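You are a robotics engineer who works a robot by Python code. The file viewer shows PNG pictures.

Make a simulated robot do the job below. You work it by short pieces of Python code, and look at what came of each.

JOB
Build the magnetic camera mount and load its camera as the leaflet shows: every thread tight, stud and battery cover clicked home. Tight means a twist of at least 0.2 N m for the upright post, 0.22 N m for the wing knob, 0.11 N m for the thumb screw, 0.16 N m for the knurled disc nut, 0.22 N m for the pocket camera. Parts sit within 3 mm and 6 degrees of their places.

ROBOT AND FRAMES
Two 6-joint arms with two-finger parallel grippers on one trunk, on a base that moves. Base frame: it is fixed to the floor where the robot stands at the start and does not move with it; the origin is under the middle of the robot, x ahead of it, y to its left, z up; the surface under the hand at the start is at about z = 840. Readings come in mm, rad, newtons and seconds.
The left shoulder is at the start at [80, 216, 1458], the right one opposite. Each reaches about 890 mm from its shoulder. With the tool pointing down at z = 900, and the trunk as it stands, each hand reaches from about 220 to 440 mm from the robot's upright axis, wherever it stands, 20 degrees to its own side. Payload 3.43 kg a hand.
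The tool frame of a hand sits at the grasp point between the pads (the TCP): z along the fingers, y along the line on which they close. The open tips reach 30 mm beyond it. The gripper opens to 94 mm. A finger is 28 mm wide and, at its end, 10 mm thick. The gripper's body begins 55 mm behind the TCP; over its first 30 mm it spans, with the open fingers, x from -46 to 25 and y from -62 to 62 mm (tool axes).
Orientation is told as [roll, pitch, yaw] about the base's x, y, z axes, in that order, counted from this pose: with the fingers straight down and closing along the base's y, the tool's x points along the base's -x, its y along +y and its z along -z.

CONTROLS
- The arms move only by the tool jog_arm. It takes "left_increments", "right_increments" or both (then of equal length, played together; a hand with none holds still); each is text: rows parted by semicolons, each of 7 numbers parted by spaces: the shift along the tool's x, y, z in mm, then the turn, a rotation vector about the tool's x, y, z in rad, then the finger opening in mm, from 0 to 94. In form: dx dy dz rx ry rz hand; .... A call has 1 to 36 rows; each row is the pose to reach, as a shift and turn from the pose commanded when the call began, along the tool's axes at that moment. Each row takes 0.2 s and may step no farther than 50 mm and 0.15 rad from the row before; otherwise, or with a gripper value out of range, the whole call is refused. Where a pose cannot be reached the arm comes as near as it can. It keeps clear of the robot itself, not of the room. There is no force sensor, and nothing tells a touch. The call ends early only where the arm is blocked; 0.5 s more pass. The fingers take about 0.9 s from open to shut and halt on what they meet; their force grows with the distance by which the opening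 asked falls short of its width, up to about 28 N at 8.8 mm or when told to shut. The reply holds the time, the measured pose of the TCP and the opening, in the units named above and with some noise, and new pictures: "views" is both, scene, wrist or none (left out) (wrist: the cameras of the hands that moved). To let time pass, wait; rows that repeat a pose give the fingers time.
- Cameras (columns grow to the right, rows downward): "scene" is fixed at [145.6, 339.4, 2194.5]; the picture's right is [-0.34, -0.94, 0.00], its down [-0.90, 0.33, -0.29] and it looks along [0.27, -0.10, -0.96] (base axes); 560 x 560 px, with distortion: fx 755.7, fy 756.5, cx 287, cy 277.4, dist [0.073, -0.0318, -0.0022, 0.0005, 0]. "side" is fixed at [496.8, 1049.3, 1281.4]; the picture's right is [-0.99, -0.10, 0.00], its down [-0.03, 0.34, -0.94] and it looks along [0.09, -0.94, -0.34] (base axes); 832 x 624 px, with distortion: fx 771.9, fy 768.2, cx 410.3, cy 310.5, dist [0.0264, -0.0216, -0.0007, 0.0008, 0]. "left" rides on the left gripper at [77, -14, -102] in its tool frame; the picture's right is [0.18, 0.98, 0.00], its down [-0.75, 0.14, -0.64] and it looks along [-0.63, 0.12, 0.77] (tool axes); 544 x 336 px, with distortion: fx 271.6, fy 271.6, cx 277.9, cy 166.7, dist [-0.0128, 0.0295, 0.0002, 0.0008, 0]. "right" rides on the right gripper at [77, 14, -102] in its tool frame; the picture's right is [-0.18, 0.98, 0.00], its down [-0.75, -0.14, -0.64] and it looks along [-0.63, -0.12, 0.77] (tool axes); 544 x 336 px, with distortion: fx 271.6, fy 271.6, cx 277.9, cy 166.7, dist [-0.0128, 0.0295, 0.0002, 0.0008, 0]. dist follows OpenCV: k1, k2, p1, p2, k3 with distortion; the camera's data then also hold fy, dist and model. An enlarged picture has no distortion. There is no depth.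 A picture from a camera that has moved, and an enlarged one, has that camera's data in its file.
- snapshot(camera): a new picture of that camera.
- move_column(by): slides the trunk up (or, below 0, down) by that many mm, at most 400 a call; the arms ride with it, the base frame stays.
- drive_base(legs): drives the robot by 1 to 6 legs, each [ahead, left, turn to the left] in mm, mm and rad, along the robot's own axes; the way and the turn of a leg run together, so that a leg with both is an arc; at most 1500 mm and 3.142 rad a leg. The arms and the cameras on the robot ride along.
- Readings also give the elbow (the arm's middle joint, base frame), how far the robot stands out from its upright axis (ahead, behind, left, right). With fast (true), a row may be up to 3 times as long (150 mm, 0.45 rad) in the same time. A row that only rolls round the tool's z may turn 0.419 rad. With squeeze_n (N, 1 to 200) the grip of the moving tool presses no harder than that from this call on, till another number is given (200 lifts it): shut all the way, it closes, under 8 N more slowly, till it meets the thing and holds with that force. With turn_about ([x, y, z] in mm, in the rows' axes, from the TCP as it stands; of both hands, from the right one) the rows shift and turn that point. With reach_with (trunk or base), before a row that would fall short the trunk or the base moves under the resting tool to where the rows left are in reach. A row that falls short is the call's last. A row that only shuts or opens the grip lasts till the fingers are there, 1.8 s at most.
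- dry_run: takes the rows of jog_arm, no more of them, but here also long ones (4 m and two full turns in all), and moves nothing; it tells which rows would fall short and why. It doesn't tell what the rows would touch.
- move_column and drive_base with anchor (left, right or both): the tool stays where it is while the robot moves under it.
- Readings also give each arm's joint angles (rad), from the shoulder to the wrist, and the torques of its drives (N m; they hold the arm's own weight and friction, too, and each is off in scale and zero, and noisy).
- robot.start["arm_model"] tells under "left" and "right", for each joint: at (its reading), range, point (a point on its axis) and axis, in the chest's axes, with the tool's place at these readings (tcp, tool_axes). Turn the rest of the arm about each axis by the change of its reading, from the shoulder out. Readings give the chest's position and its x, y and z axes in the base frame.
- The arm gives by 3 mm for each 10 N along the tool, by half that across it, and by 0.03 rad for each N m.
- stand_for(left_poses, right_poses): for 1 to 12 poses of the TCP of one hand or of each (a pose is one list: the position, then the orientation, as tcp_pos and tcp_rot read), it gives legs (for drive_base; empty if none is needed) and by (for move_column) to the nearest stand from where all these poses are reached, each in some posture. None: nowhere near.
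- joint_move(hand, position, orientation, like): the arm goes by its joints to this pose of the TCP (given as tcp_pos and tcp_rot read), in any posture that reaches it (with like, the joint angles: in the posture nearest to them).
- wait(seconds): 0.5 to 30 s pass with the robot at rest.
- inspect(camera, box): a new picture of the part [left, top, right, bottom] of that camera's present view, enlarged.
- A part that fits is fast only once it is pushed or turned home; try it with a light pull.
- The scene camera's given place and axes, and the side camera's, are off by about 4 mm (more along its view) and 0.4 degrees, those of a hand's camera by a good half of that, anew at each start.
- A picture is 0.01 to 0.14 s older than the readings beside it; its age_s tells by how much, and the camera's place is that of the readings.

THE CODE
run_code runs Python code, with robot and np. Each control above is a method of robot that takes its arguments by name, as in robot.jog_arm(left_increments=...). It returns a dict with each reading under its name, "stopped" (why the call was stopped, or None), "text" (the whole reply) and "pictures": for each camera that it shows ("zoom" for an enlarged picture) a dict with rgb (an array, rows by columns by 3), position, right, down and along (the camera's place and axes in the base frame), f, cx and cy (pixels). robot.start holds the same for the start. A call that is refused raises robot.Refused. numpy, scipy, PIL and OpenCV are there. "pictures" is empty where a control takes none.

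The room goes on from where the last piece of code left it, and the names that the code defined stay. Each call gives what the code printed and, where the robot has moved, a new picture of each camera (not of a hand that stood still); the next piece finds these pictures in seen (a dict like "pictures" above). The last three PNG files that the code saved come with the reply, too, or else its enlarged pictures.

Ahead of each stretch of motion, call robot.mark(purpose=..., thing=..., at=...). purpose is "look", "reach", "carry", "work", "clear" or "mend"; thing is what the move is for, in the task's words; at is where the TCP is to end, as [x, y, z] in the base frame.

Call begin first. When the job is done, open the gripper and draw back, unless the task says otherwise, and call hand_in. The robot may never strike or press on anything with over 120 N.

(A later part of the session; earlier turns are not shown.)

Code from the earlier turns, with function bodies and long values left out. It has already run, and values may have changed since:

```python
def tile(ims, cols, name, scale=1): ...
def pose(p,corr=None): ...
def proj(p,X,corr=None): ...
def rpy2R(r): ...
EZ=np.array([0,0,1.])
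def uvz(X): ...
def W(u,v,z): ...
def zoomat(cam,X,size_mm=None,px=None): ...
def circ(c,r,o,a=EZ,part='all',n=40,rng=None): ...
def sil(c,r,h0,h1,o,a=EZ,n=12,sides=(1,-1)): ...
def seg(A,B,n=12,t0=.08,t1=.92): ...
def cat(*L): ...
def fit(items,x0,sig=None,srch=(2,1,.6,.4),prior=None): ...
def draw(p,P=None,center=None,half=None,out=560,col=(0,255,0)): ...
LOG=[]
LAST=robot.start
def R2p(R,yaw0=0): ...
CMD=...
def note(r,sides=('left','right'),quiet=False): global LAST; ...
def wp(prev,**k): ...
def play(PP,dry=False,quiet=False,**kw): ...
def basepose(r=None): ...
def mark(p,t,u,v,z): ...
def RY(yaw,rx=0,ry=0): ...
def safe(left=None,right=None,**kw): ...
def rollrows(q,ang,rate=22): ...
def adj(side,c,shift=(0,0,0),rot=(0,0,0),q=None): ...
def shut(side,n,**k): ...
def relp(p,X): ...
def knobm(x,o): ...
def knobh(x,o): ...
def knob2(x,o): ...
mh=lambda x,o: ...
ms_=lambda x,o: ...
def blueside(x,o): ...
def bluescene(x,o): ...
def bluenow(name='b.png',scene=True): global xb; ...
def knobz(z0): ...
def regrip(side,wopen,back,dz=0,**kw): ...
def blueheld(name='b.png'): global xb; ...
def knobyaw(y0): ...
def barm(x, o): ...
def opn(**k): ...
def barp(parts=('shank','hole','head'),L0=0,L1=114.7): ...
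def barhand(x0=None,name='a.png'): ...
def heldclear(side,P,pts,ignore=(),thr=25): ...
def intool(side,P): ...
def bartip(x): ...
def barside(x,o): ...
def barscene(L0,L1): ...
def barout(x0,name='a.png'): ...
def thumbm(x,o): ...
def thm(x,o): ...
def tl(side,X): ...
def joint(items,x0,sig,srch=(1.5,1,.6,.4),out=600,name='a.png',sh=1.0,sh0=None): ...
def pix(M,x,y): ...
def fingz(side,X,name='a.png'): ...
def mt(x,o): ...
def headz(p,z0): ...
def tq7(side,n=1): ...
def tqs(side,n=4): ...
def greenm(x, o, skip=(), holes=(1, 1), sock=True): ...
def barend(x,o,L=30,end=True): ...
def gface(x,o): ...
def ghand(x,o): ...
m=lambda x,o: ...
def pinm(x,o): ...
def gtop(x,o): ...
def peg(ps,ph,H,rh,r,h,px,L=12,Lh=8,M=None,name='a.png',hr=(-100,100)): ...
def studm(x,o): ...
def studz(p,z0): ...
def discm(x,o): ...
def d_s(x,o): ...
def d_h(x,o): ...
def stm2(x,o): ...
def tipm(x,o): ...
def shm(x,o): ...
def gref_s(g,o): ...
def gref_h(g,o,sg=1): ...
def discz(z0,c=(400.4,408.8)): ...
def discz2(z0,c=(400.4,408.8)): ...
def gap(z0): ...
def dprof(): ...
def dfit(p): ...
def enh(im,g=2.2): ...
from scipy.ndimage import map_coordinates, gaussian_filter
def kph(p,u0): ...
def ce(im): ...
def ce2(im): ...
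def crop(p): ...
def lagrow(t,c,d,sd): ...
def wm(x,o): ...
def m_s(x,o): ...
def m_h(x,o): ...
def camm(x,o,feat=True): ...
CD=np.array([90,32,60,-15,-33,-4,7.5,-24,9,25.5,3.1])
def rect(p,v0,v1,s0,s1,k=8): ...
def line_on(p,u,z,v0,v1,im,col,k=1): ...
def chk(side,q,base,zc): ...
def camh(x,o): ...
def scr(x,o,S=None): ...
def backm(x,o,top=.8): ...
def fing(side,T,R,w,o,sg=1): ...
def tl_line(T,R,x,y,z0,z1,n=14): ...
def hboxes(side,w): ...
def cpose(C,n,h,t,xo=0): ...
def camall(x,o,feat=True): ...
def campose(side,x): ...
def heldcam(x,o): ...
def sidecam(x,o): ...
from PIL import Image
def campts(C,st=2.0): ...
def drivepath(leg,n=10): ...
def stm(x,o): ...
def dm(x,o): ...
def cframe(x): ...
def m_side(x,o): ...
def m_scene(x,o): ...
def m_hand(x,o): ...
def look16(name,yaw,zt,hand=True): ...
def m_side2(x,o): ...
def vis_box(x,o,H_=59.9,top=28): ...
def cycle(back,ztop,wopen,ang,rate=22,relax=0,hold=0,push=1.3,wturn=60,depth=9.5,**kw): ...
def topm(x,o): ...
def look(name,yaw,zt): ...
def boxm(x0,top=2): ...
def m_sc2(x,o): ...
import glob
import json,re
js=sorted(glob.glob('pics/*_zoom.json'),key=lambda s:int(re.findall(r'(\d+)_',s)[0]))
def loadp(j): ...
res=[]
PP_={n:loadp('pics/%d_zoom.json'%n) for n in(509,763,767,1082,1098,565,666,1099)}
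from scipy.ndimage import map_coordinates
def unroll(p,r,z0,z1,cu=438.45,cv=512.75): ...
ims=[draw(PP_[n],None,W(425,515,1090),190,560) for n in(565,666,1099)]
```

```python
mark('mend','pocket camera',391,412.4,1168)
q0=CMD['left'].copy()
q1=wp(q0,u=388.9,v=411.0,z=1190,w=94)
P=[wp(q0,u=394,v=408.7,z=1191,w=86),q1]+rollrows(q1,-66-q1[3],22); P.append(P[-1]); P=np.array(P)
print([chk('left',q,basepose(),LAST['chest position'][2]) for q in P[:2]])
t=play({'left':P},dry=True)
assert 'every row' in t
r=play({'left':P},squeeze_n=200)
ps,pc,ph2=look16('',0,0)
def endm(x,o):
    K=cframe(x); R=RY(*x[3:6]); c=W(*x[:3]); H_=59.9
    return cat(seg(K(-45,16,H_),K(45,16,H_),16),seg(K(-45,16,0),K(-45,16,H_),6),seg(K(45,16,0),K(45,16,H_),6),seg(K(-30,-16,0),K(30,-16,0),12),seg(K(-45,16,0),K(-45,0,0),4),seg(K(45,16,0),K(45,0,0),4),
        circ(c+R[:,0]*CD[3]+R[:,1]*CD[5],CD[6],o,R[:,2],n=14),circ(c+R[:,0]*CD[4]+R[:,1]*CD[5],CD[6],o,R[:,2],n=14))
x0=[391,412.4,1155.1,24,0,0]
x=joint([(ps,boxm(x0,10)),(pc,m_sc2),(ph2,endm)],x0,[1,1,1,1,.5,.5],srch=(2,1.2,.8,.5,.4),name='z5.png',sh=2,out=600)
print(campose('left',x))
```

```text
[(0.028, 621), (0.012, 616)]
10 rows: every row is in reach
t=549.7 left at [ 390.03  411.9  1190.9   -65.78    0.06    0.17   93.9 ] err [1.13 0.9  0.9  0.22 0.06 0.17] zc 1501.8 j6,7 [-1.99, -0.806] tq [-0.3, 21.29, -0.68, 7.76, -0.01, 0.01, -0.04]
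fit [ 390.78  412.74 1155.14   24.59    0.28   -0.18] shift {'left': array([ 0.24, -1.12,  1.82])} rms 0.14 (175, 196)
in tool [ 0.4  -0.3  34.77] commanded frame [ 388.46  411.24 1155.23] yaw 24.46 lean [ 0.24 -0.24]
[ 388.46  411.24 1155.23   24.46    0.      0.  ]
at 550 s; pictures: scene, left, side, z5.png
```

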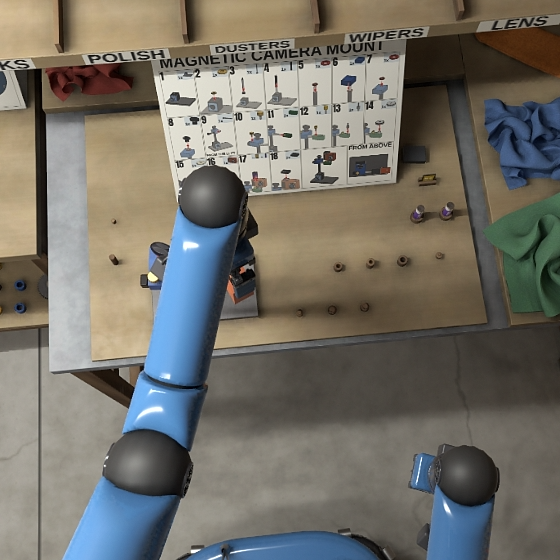

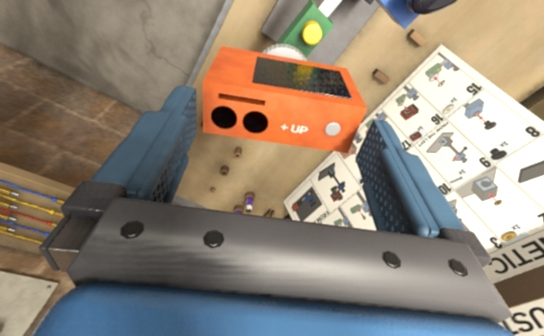

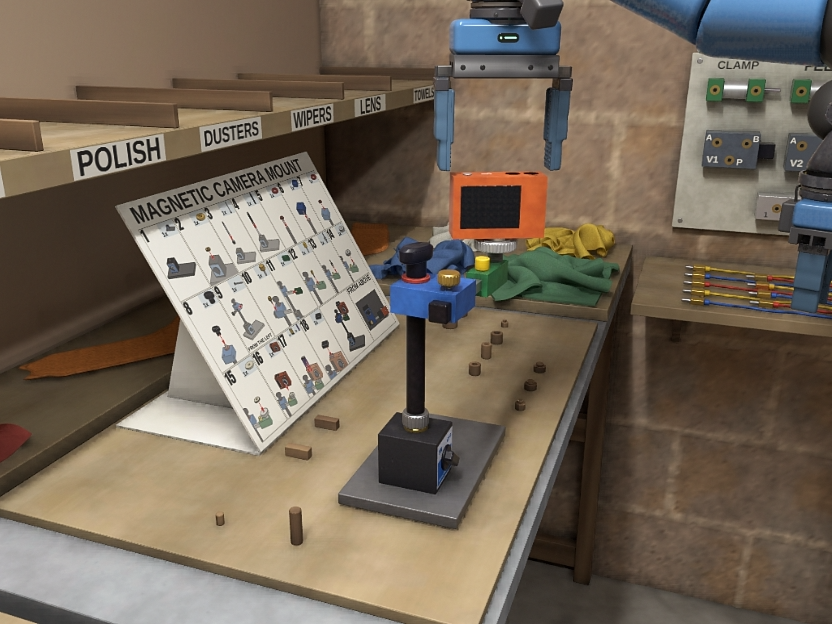

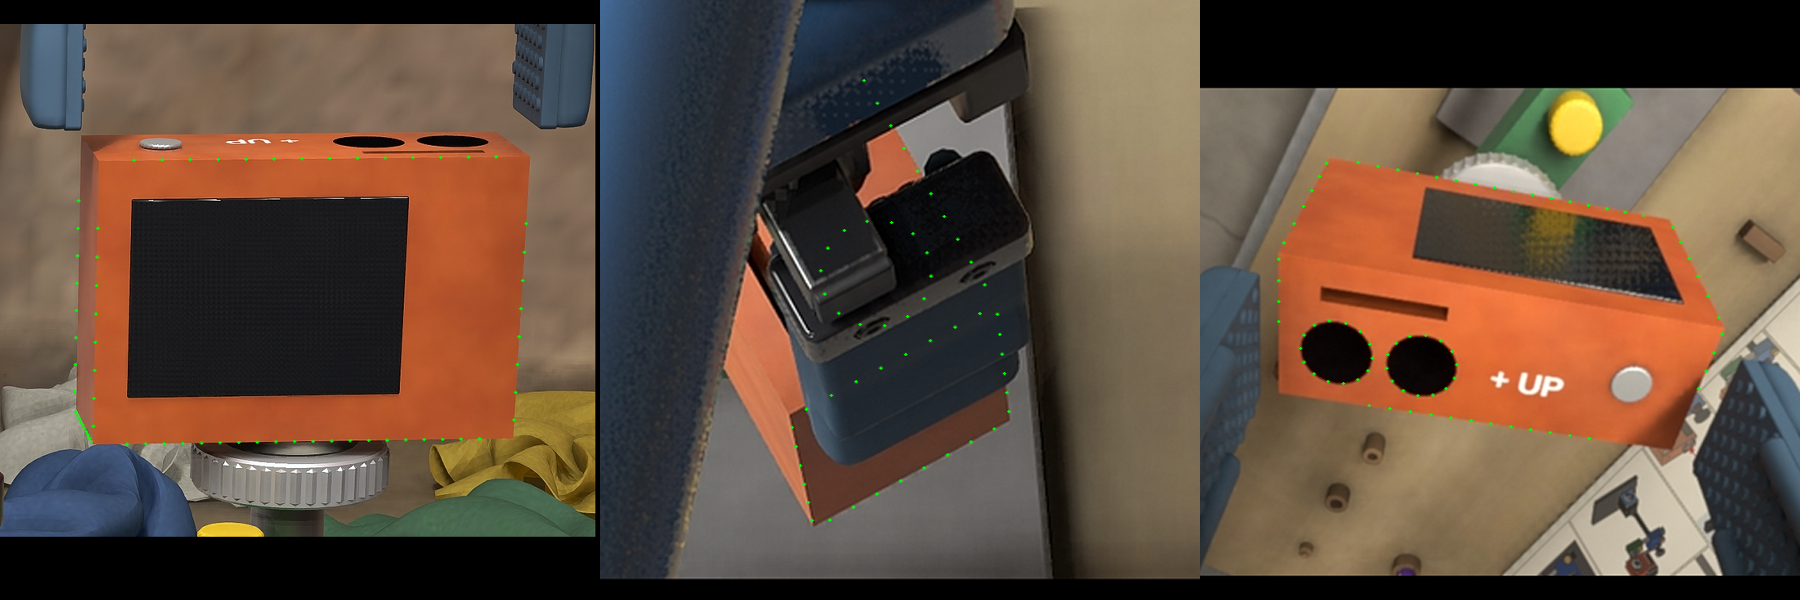

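```python
r=safe(left=[dict(u=388.6,v=411.2,yaw=-65.8,dz=-3,sp=40),dict(z=1166,sp=60),dict(t=.2)],blend=.3,quiet=True)
shut('left',200)
def knurl(name=None,u0=391,v0=412.5):
    p=zoomat('side',W(u0,v0,1085),60)
    m=lambda x,o: cat(sil(W(x[0],v0,1070),7.96,6,8,o,n=4),sil(W(x[0],v0,1070),7.96,2,6,o,n=4,sides=(1,)))
    u=fit([(p,m)],[u0],[2],srch=(1.5,1,.6,.4))[0]
    o=pose(p)[0]; C=W(u,v0,0); ph=np.arctan2(o[1]-C[1],o[0]-C[0]); a=np.radians(np.arange(-22.5,22.5,.25)); best=None
    for z in np.arange(1082,1083.7,.15):
        q=proj(p,C+21.3*np.stack([np.cos(ph+a),np.sin(ph+a),0*a],1)+EZ*z); pr=map_coordinates(p['rgb'].mean(2),[q[:,1],q[:,0]],order=1); pr=pr-gaussian_filter(pr,20)
        c=-(pr*np.exp(1j*a*40)).mean()
        if best is None or abs(c)>abs(best[0]): best=(c,z)
    knurl.p=p
    return round(float(np.degrees(np.angle(best[0]))/40),2),round(float(u),2)
print(knurl()); k0=knurl.p
q=CMD['left'].copy()
r=play({'left':np.array([wp(q,dyaw=-a) for a in(1,2,3,4)])})
print(knurl()); tile([k0['rgb'],knurl.p['rgb']],2,'z6.png')
```

```text
t=551.9 left at [ 390.69  413.72 1169.1   -65.43    0.11    0.11   89.6 ] err [2.09 2.52 3.1  0.37 0.11 0.11] zc 1501.8 j6,7 [-1.943, -0.801] tq [-0.56, 20.62, -0.75, 7.48, 0.09, 0.11, -0.02]
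(-4.29, 390.67)
t=553.1 left at [ 390.57  413.38 1168.3   -69.62    0.11    0.     89.6 ] err [1.97 2.18 2.3  0.18 0.11 0.  ] zc 1501.9 j6,7 [-1.943, -0.873] tq [1.08, 20.91, -0.91, 7.36, -0.07, -0.11, -0.11]
(0.77, 390.4)
at 553 s; pictures: scene, left, side, z6.png
```

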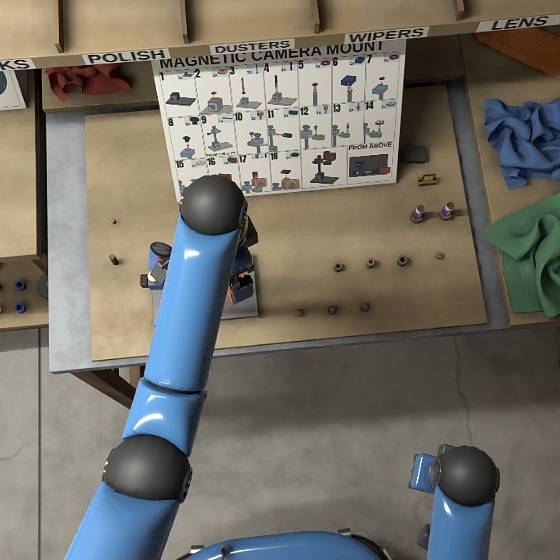

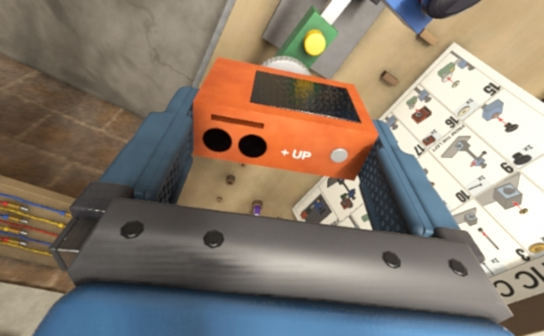

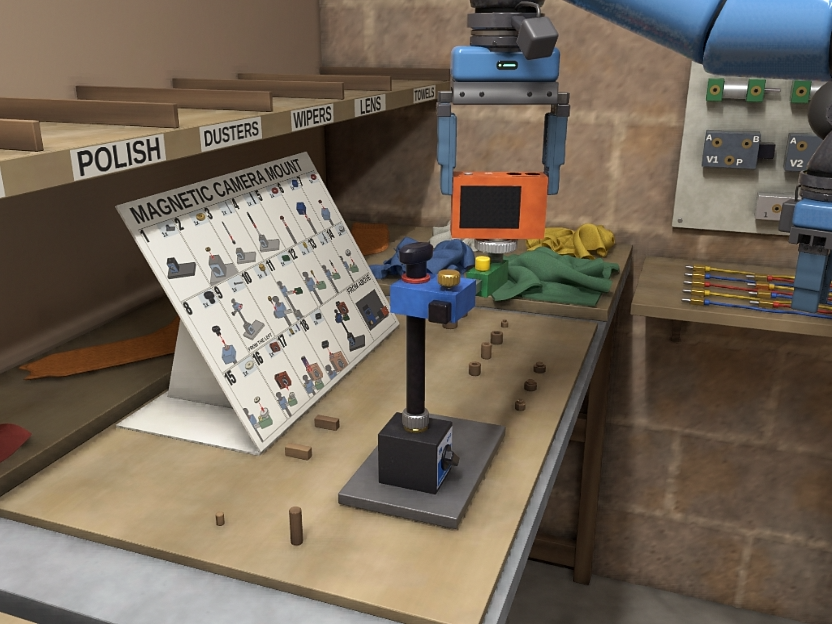

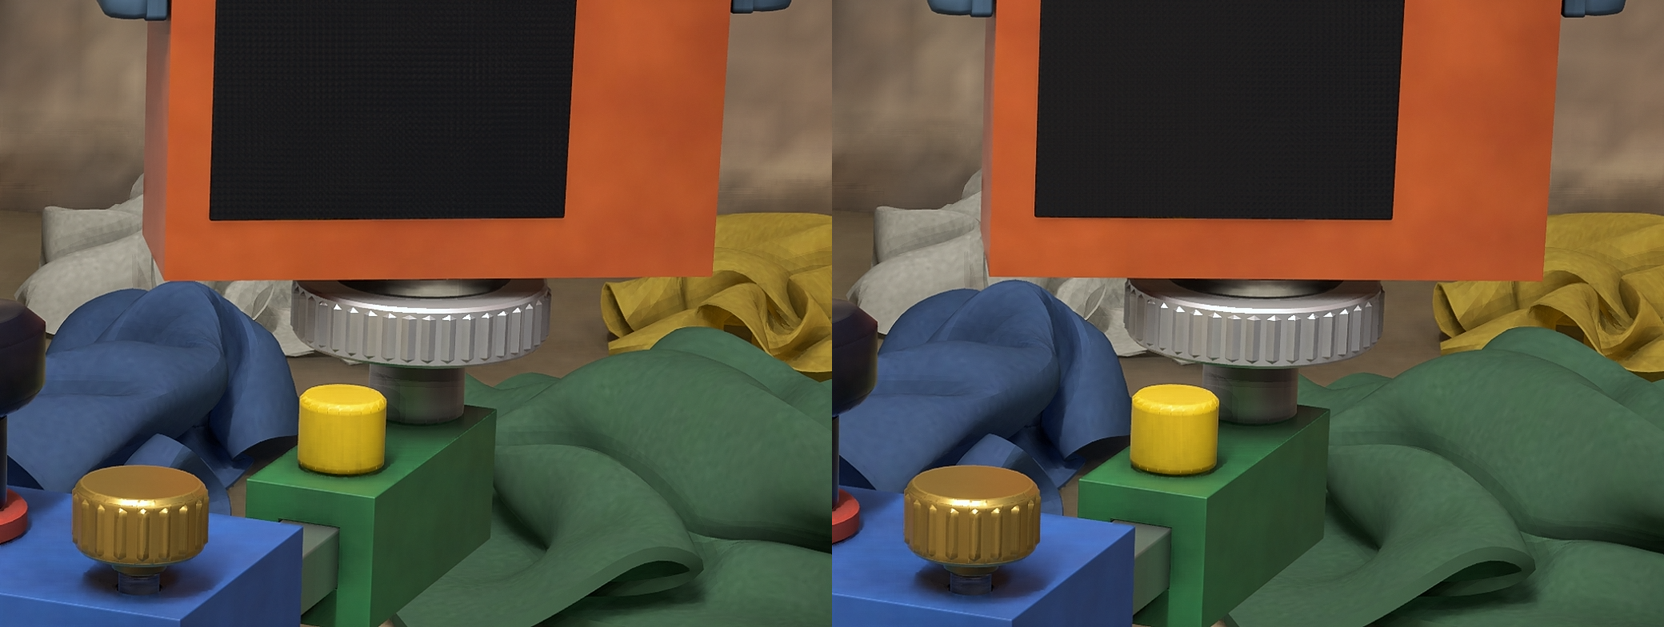

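```python
mark('work','pocket camera',391,412.4,1168)
q=CMD['left'].copy()
r=play({'left':np.array(rollrows(q,-45,5.0))})
print(knurl()); k1=knurl.p
ps,pc,ph2=look16('',0,0)
x0=[391,412.4,1155.1,CMD['left'][3]+90.3,0,0]
x=joint([(ps,boxm(x0,24)),(ph2,heldcam)],x0,[1,1,1,1,1,1],srch=(2,1.2,.8,.5,.4),name='z7.png',sh=2,out=600)
R=RY(*x[3:6]); print('socket',uvz(W(*x[:3])-R[:,2]*59.9),'lean',np.degrees(uvz(R[:,2])[:2])); print(campose('left',x))
```

```text
t=555.4 left at [ 386.99  415.24 1167.4  -111.96    0.4    -1.78   89.6 ] err [-1.61  4.04  1.4   2.84  0.4  -1.78] zc 1502.8 j6,7 [-1.957, -1.613] tq [-2.07, 23.87, -0.69, 8.71, 0.42, 1.58, -0.63]
(4.41, 390.64)
fit [ 390.95  413.07 1154.74  -21.9    -0.19    1.9 ] shift {'left': array([ 2.3 , -0.29, -0.3 ])} rms 0.13 (112, 156)
socket [ 389.03  413.62 1094.88] lean [ 1.83 -0.53]
in tool [ 0.36  6.8  11.7 ] commanded frame [ 394.92  408.68 1154.3 ] yaw -24.69 lean [ 0.09 -0.1 ]
[ 394.92  408.68 1154.3   -24.69    0.      0.  ]
at 555 s; pictures: scene, left, side, z7.png
```

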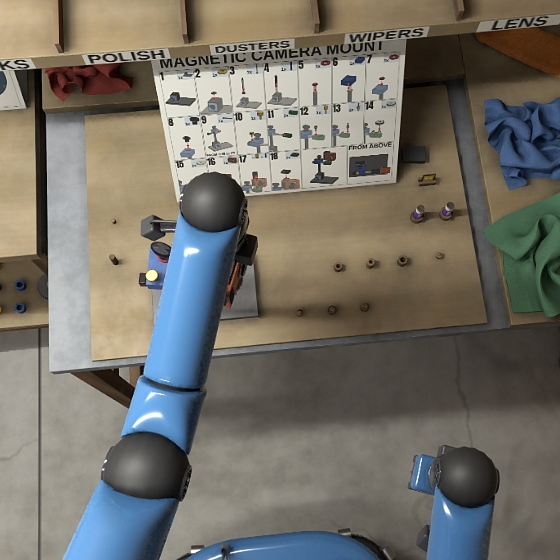

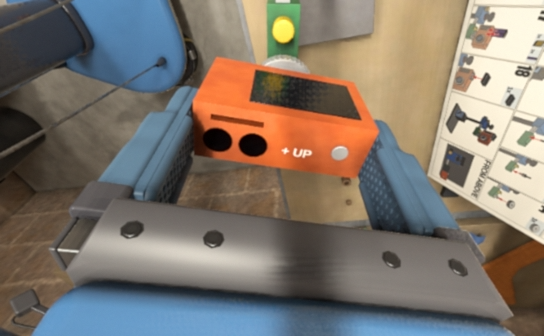

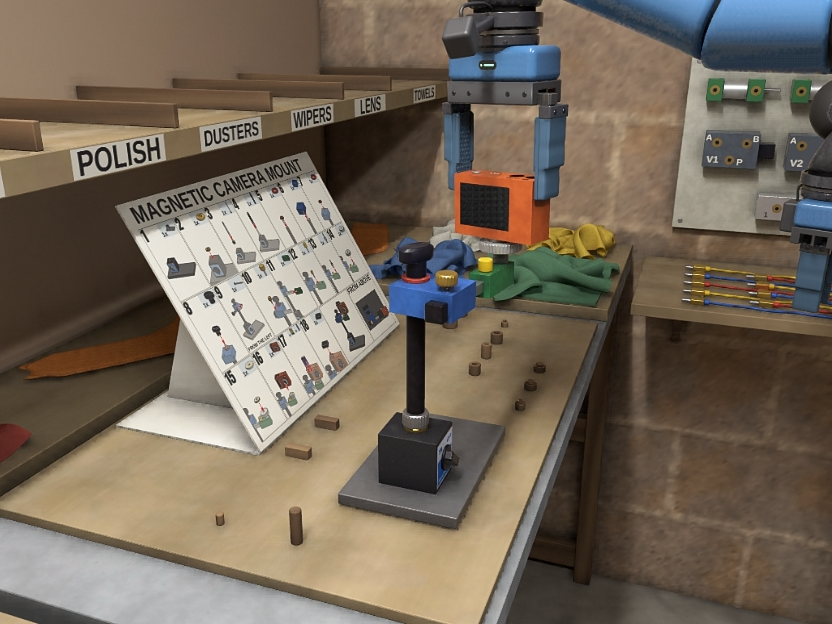

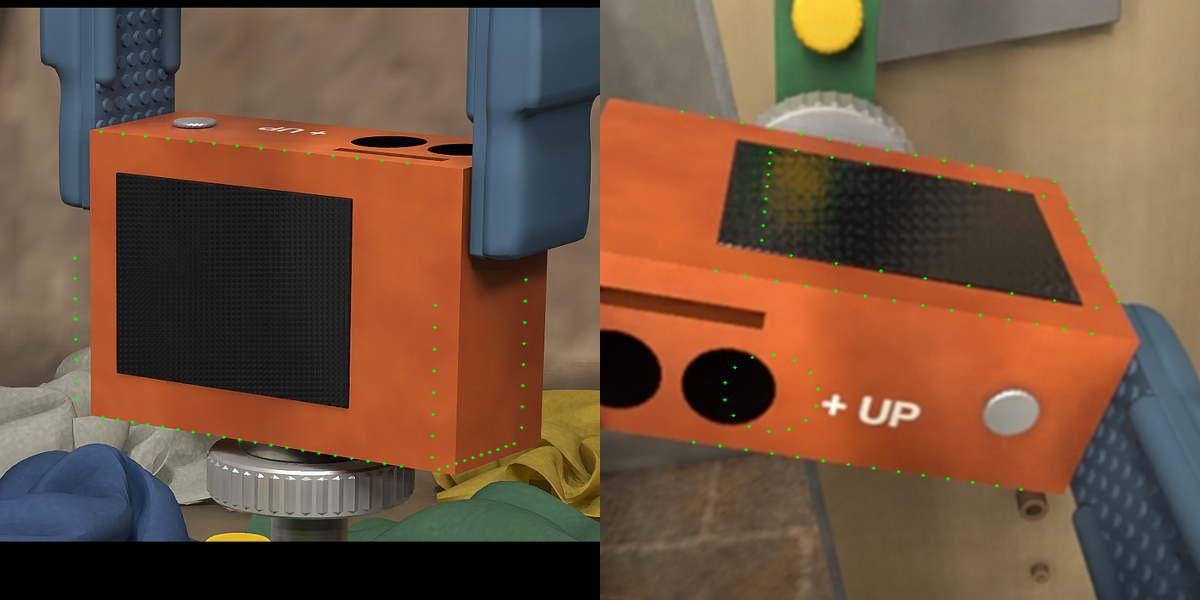

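```python
s=robot.snapshot(camera='side'); print(s['text'][:200], {k:v for k,v in s.items() if k not in('pictures','text')})
a=zoomat('side',W(405,450,1090),150); c3=zoomat('side',W(438,513,940),110)
tile([a['rgb'],c3['rgb']],2,'z8.png')
tile([unroll(p,12,918,942) for p in(PP_[767],PP_[1098],c3)],1,'z9.png')
ps,pc,ph2=look16('',0,0)
x0=[386,414,1155.1,-21.7,0,1.8]
x=joint([(ps,boxm(x0,24)),(ph2,heldcam)],x0,[3,3,1,2,2,2],srch=(3,2,1.2,.8,.5,.4),name='z7.png',sh=2,out=600)
R=RY(*x[3:6]); print('socket',uvz(W(*x[:3])-R[:,2]*59.9),'lean',np.degrees(uvz(R[:,2])[:2])); print(campose('left',x))
```

```text
taken {'stopped': None, 'taken': ''}
fit [ 386.4   416.23 1155.22  -21.81   -0.17    1.83] shift {'left': array([ 0.67, -1.16, -0.86])} rms 0.11 (148, 156)
socket [ 384.56  416.77 1095.35] lean [ 1.76 -0.52]
in tool [ 0.16  0.22 11.99] commanded frame [ 388.87  411.26 1154.01] yaw -24.60 lean [ 0.02 -0.09]
[ 388.87  411.26 1154.01  -24.6     0.      0.  ]
at 555 s; pictures: z8.png, z9.png, z7.png
```

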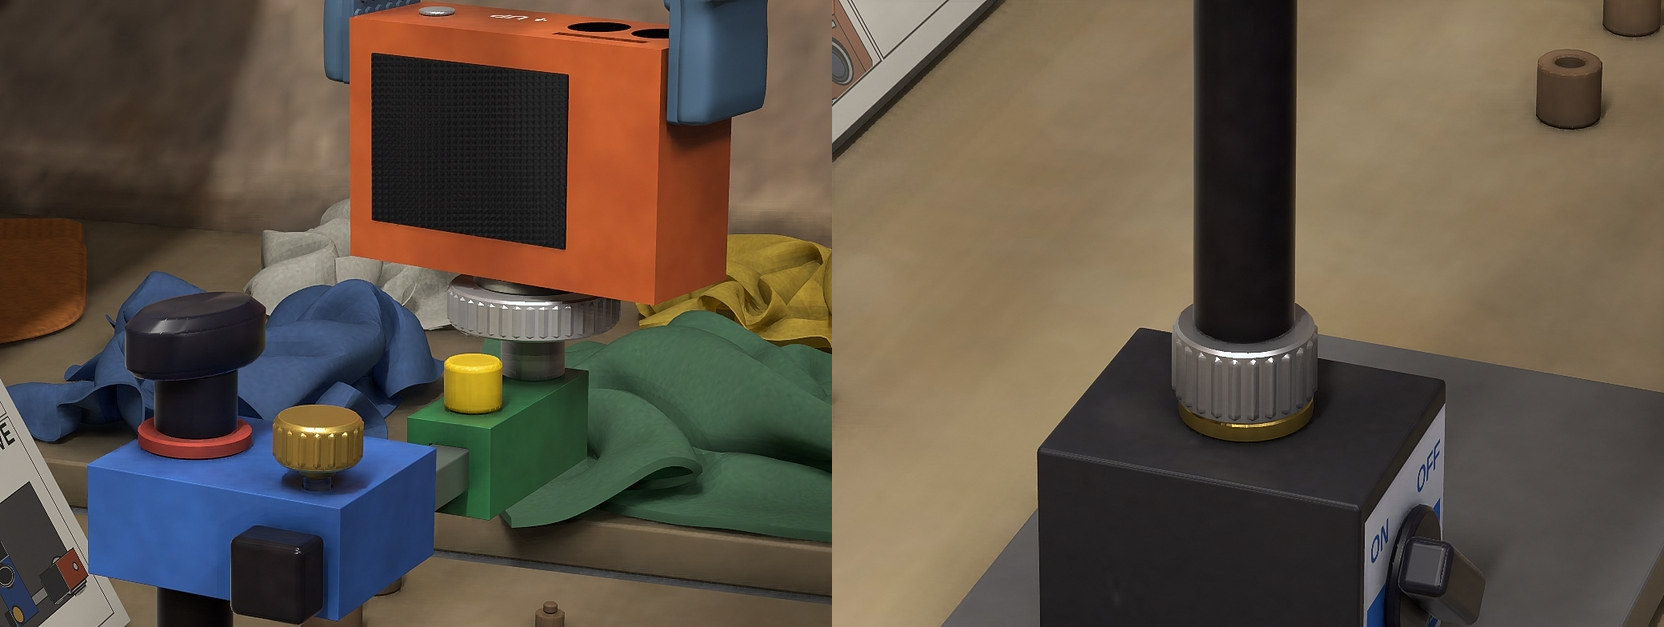

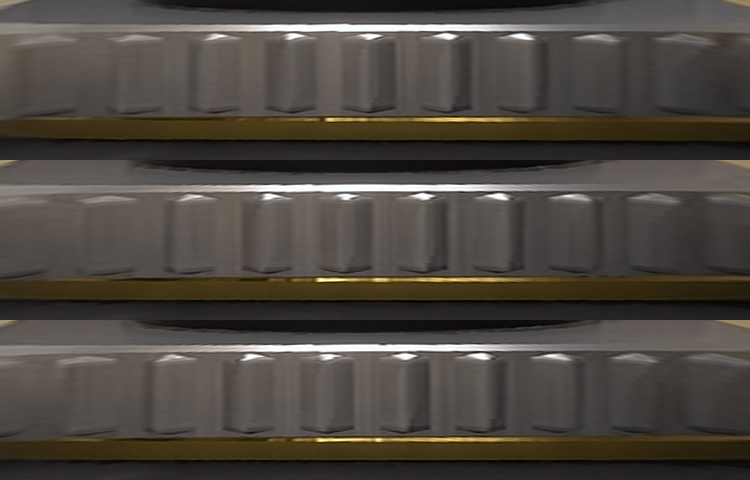

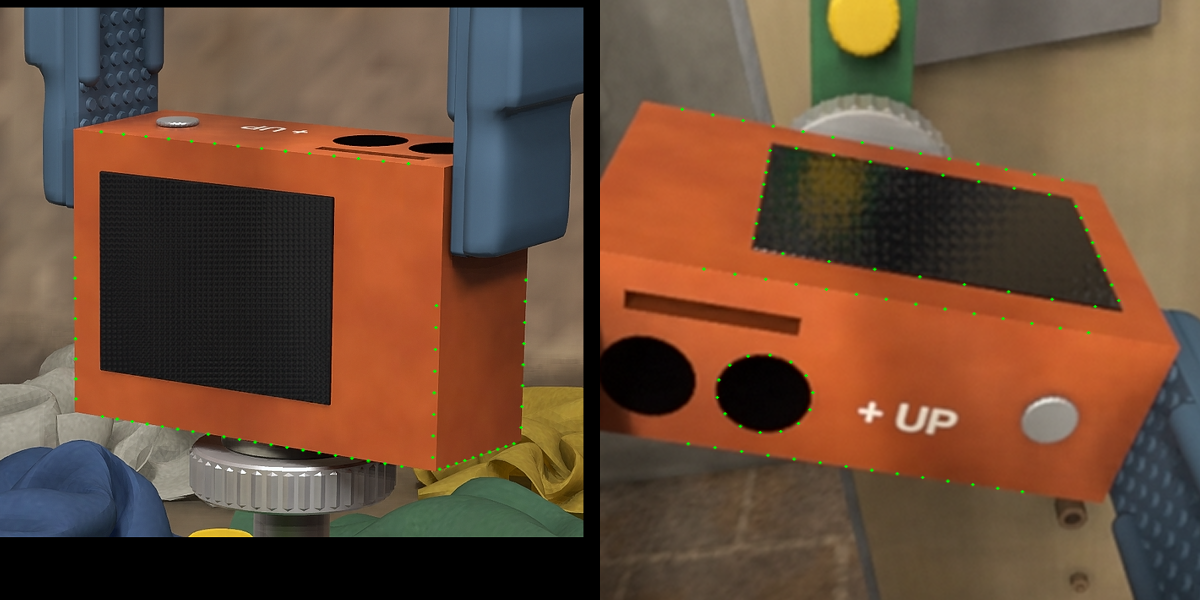

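```python
def collar():
    p=zoomat('side',W(438,513,935),60); u=unroll(p,12,922,934).astype(float).mean(2); pr=u[20:60].mean(0); pr=pr-gaussian_filter(pr,40)
    a=np.radians(np.arange(-75,75,.2)); k=np.abs(a)<np.radians(45)
    return pr,a,k
def colph(p):
    u=unroll(p,12,918,942).astype(float).mean(2); pr=u[50:100].mean(0); pr=pr-gaussian_filter(pr,40); a=np.radians(np.arange(-75,75,.2)); k=np.abs(a)<np.radians(37.5)
    c=(pr*np.exp(1j*a*24))[k].mean(); return np.degrees(np.angle(c))/24
C00=colph(PP_[767])
def post(): 
    return round((colph(zoomat('side',W(438,513,935),60))-C00+12)%15-12,2)
print([round((colph(p)-C00+12)%15-12,2) for p in(PP_[509],PP_[763],PP_[1082],PP_[1098],c3)])
for k in range(3):
    r=robot.wait(seconds=[.5,.7,1.0][k]); note(r,['left']); print('post',post())
```

```text
[np.float64(0.55), np.float64(-0.03), np.float64(-4.91), np.float64(-4.24), np.float64(-8.26)]
t=555.9 left at [ 388.95  415.65 1168.7  -114.37    0.11   -1.03   89.6 ] err [ 0.35  4.45  2.7   0.43  0.11 -1.03] zc 1502.4 j6,7 [-1.951, -1.651] tq [-0.3, 22.26, -0.86, 7.92, 0.3, 0.94, -0.16]
post -7.84
t=556.6 left at [ 389.    415.45 1168.8  -114.65    0.17   -0.57   89.6 ] err [ 0.4   4.25  2.8   0.15  0.17 -0.57] zc 1502.4 j6,7 [-1.95, -1.662] tq [0.03, 21.73, -0.58, 8.04, 0.08, 0.74, -0.05]
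post -7.73
t=557.6 left at [ 389.45  414.53 1168.2  -114.65    0.17   -0.46   89.6 ] err [ 0.85  3.33  2.2   0.15  0.17 -0.46] zc 1502.4 j6,7 [-1.948, -1.66] tq [-0.4, 21.43, -0.39, 7.95, 0.08, 0.59, -0.02]
post -7.74
at 558 s; pictures: scene, side, 1129_zoom.png, 1131_zoom.png, 1133_zoom.png
```

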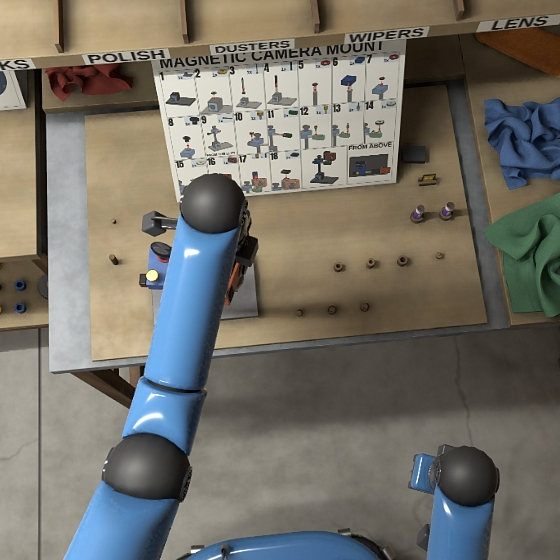

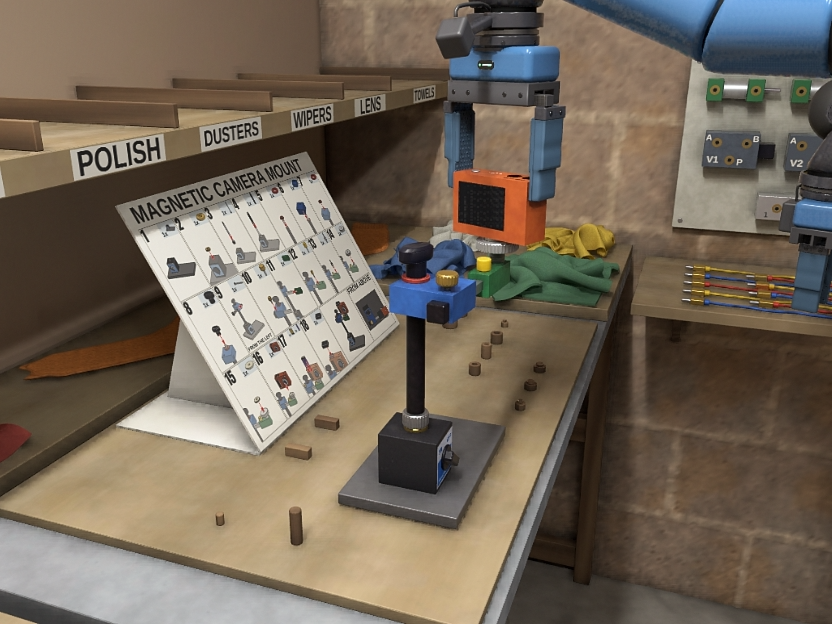

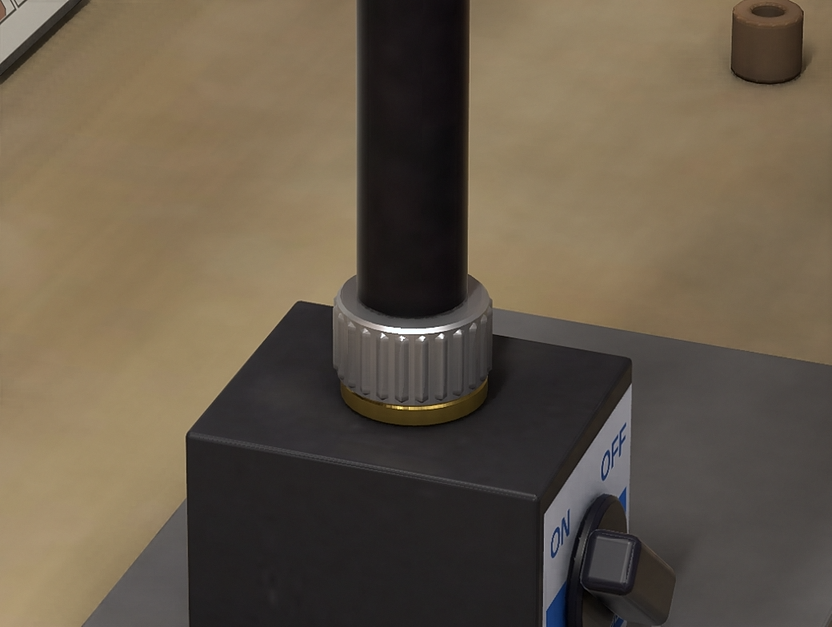

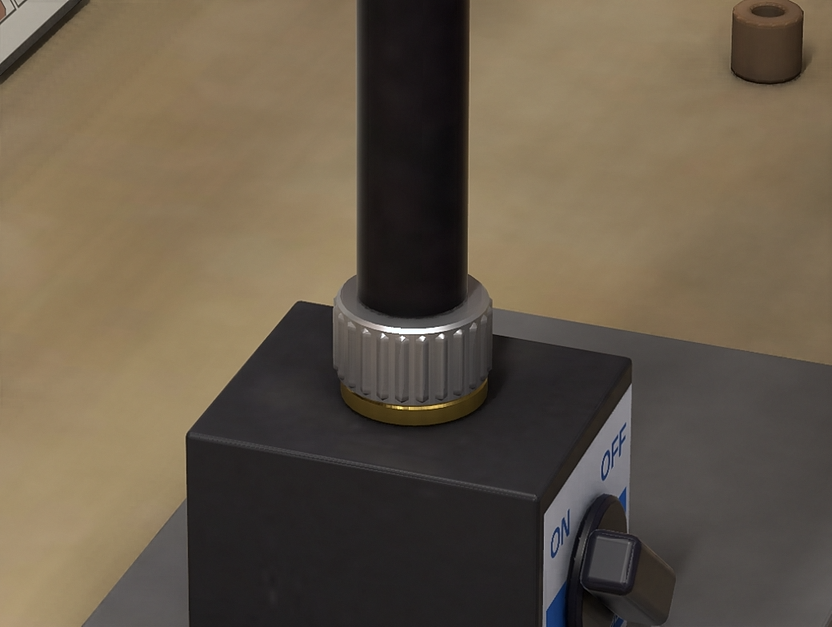

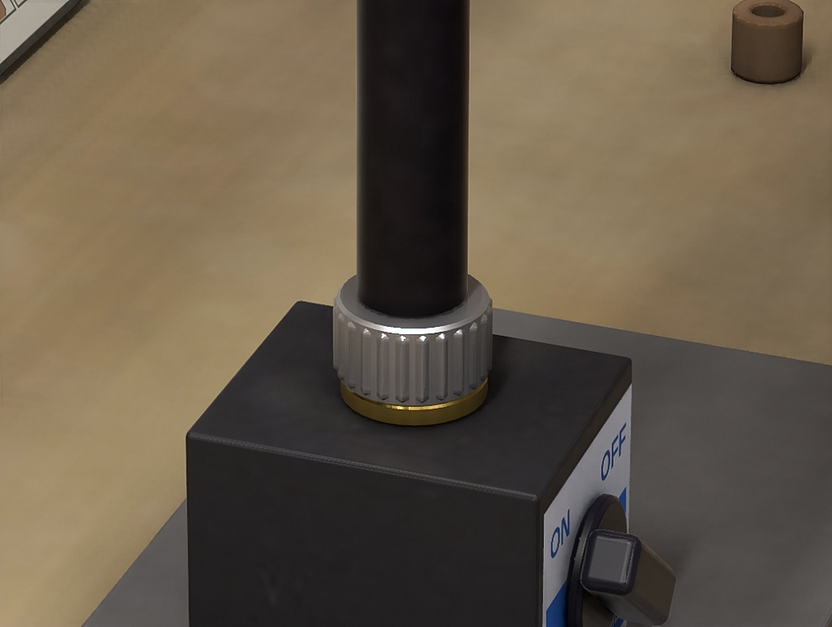

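```python
print(knurl(u0=386.5,v0=415.3))
q=CMD['left'].copy(); ang=-188-q[3]
wts=np.ones(36); wts[0]=wts[-1]=.5; s=np.cumsum(wts)/wts.sum()
P=np.array([wp(q,dyaw=ang*k) for k in s]); assert 'every row' in play({'left':P},dry=True)
r=play({'left':P}); print('post',post())
print(knurl(u0=386.5,v0=415.3))
```

```text
(-0.44, 386.56)
36 rows: every row is in reach
t=565.0 left at [ 388.33  414.45 1169.6  -187.31    0.92   -0.29   89.6 ] err [-0.27  3.25  3.6   0.69  0.92 -0.29] zc 1502.4 j6,7 [-1.951, -2.927] tq [-0.87, 22.24, -0.6, 7.57, 0.03, 0.8, -0.18]
post -7.59
(4.0, 385.67)
at 565 s; pictures: scene, left, side, 1135_zoom.png, 1138_zoom.png, 1139_zoom.png
```

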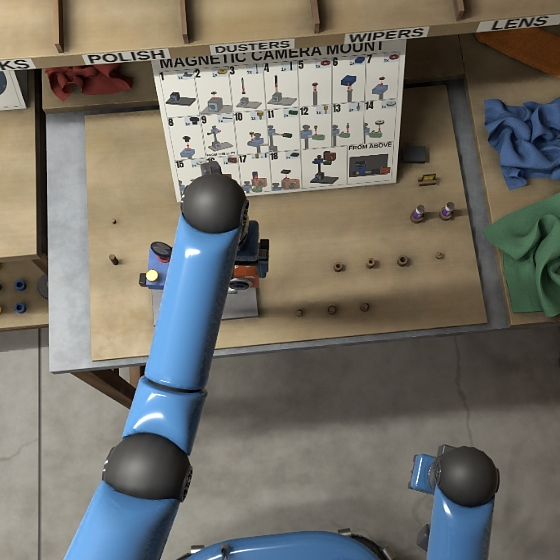

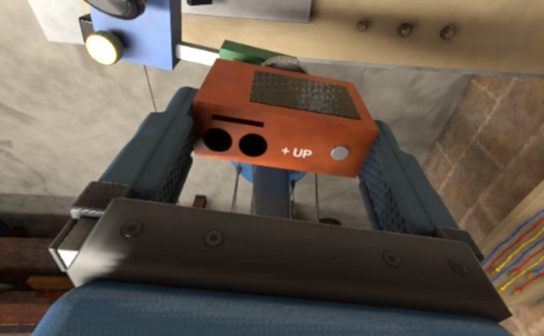

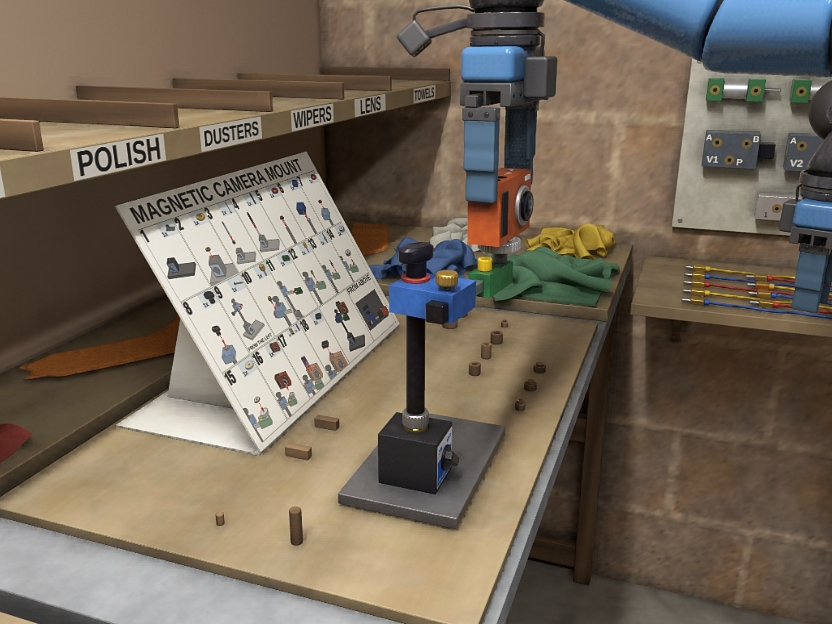

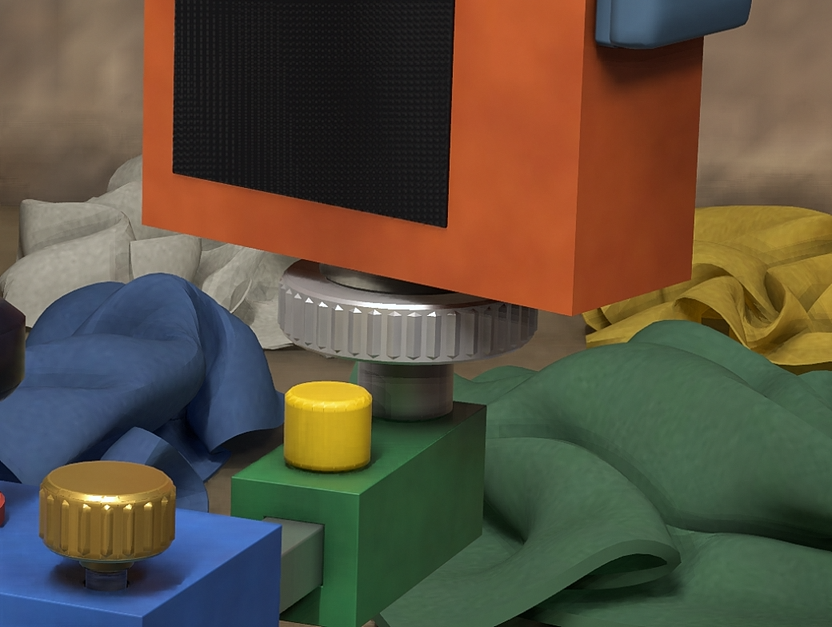

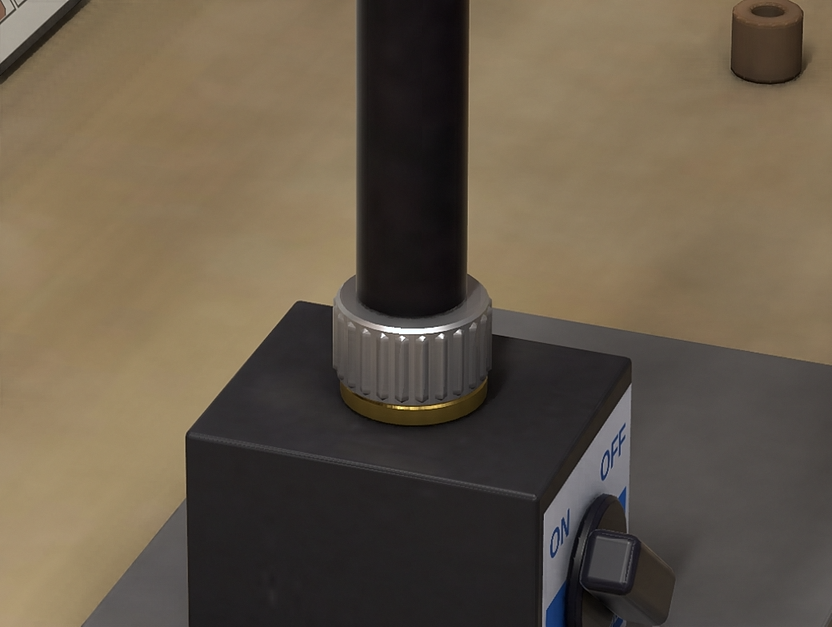

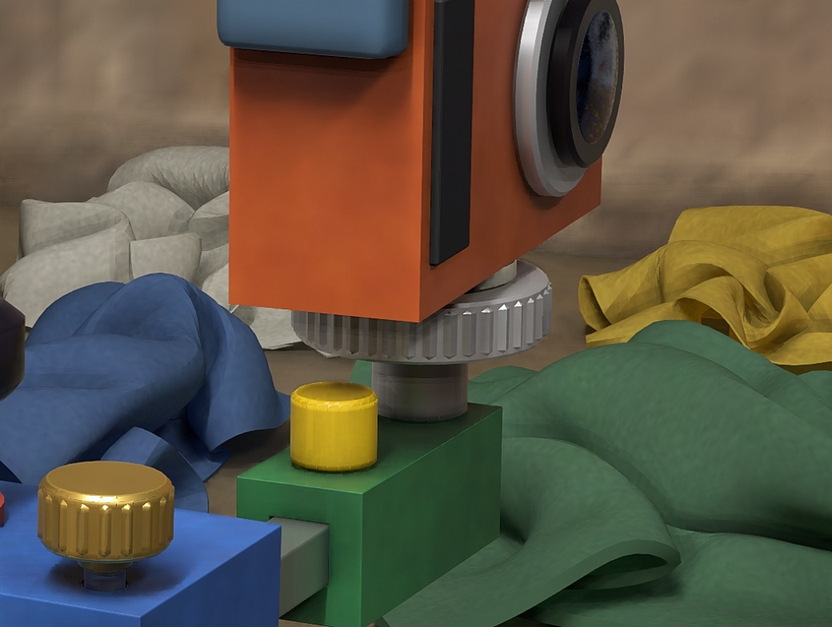

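```python
mark('mend','upright post',400.5,409,1168)
PC=np.array([436.3,511,1166])
def swing(th,n,hold=2):
    q=CMD['left'].copy(); wts=np.ones(n); wts[0]=wts[-1]=.5; s=np.cumsum(wts)/wts.sum()
    P=[wp(q,**adj('left',PC,rot=(0,0,th*k),q=q)) for k in s]; P+=[P[-1]]*hold
    r=play({'left':np.array(P)}); tq=r['left_joint torques']
    print('post',post(),' side force %.1f N, on post %.2f N m'%(tq[5]/.225,tq[5]/.225*.11+tq[6]+.03)); return r
r=swing(4.5,7)
```

```text
t=566.9 left at [ 396.66  410.62 1169.1  -183.42    0.46   -0.17   89.6 ] err [ 0.09  2.86  3.1   0.08  0.46 -0.17] zc 1502.4 j6,7 [-1.918, -2.857] tq [-0.38, 22.37, -0.78, 8.33, 0.03, 0.75, -0.03]
post -4.67  side force 3.3 N, on post 0.37 N m
at 567 s; pictures: scene, left, side, 1142_zoom.png
```

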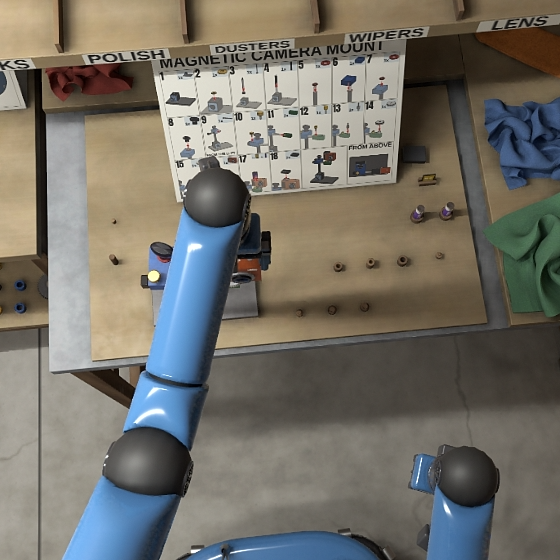

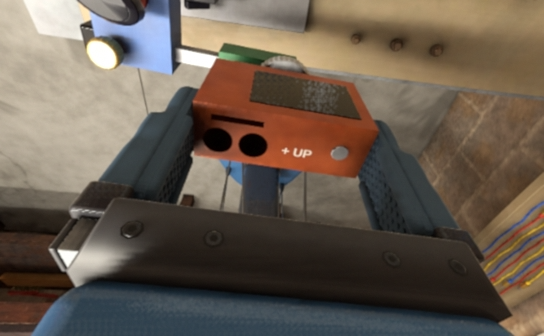

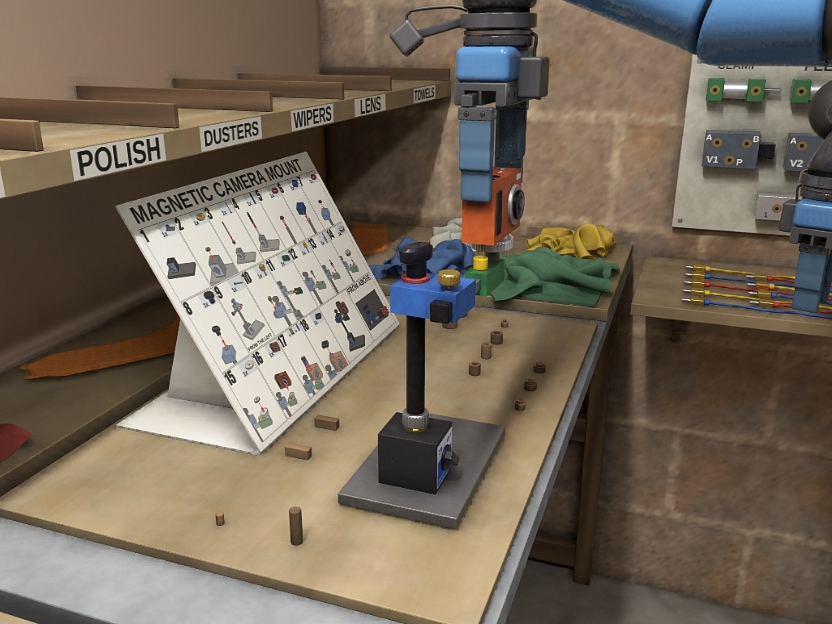

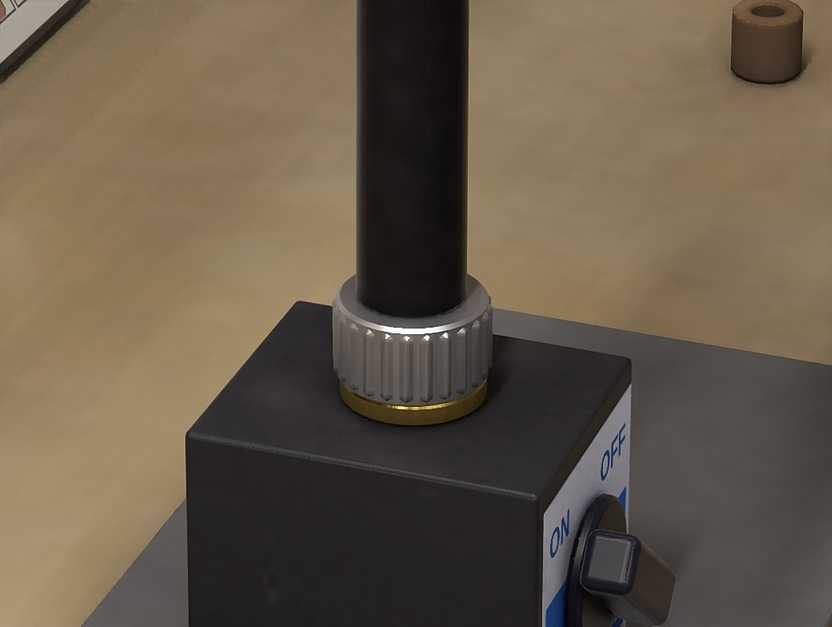

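```python
r=swing(5.0,7)
ps,pc,ph2=look16('',0,0)
x0=[402,408.5,1155.1,-88.3,0,0]
x=joint([(ps,boxm(x0,24)),(ph2,heldcam)],x0,[3,3,1,2,2,2],srch=(3,2,1.2,.8,.5,.4),name='a1.png',sh=2,out=600)
R=RY(*x[3:6]); print('socket',uvz(W(*x[:3])-R[:,2]*59.9),'lean',np.degrees(uvz(R[:,2])[:2]))
```

```text
t=568.8 left at [ 407.26  405.62 1168.6  -178.55    0.46    0.06   89.6 ] err [ 1.53  0.93  2.6  -0.05  0.46  0.06] zc 1502.4 j6,7 [-1.876, -2.773] tq [0.45, 22.24, -0.71, 8.25, -0.2, 0.58, -0.05]
post 1.59  side force 2.6 N, on post 0.26 N m
fit [ 402.97  405.08 1154.98  -87.49    2.74   -0.82] shift {'left': array([-0.66,  0.93, -3.18])} rms 0.24 (108, 156)
socket [ 405.87  404.34 1095.15] lean [-2.77  0.7 ]
at 569 s; pictures: scene, left, side, a1.png
```

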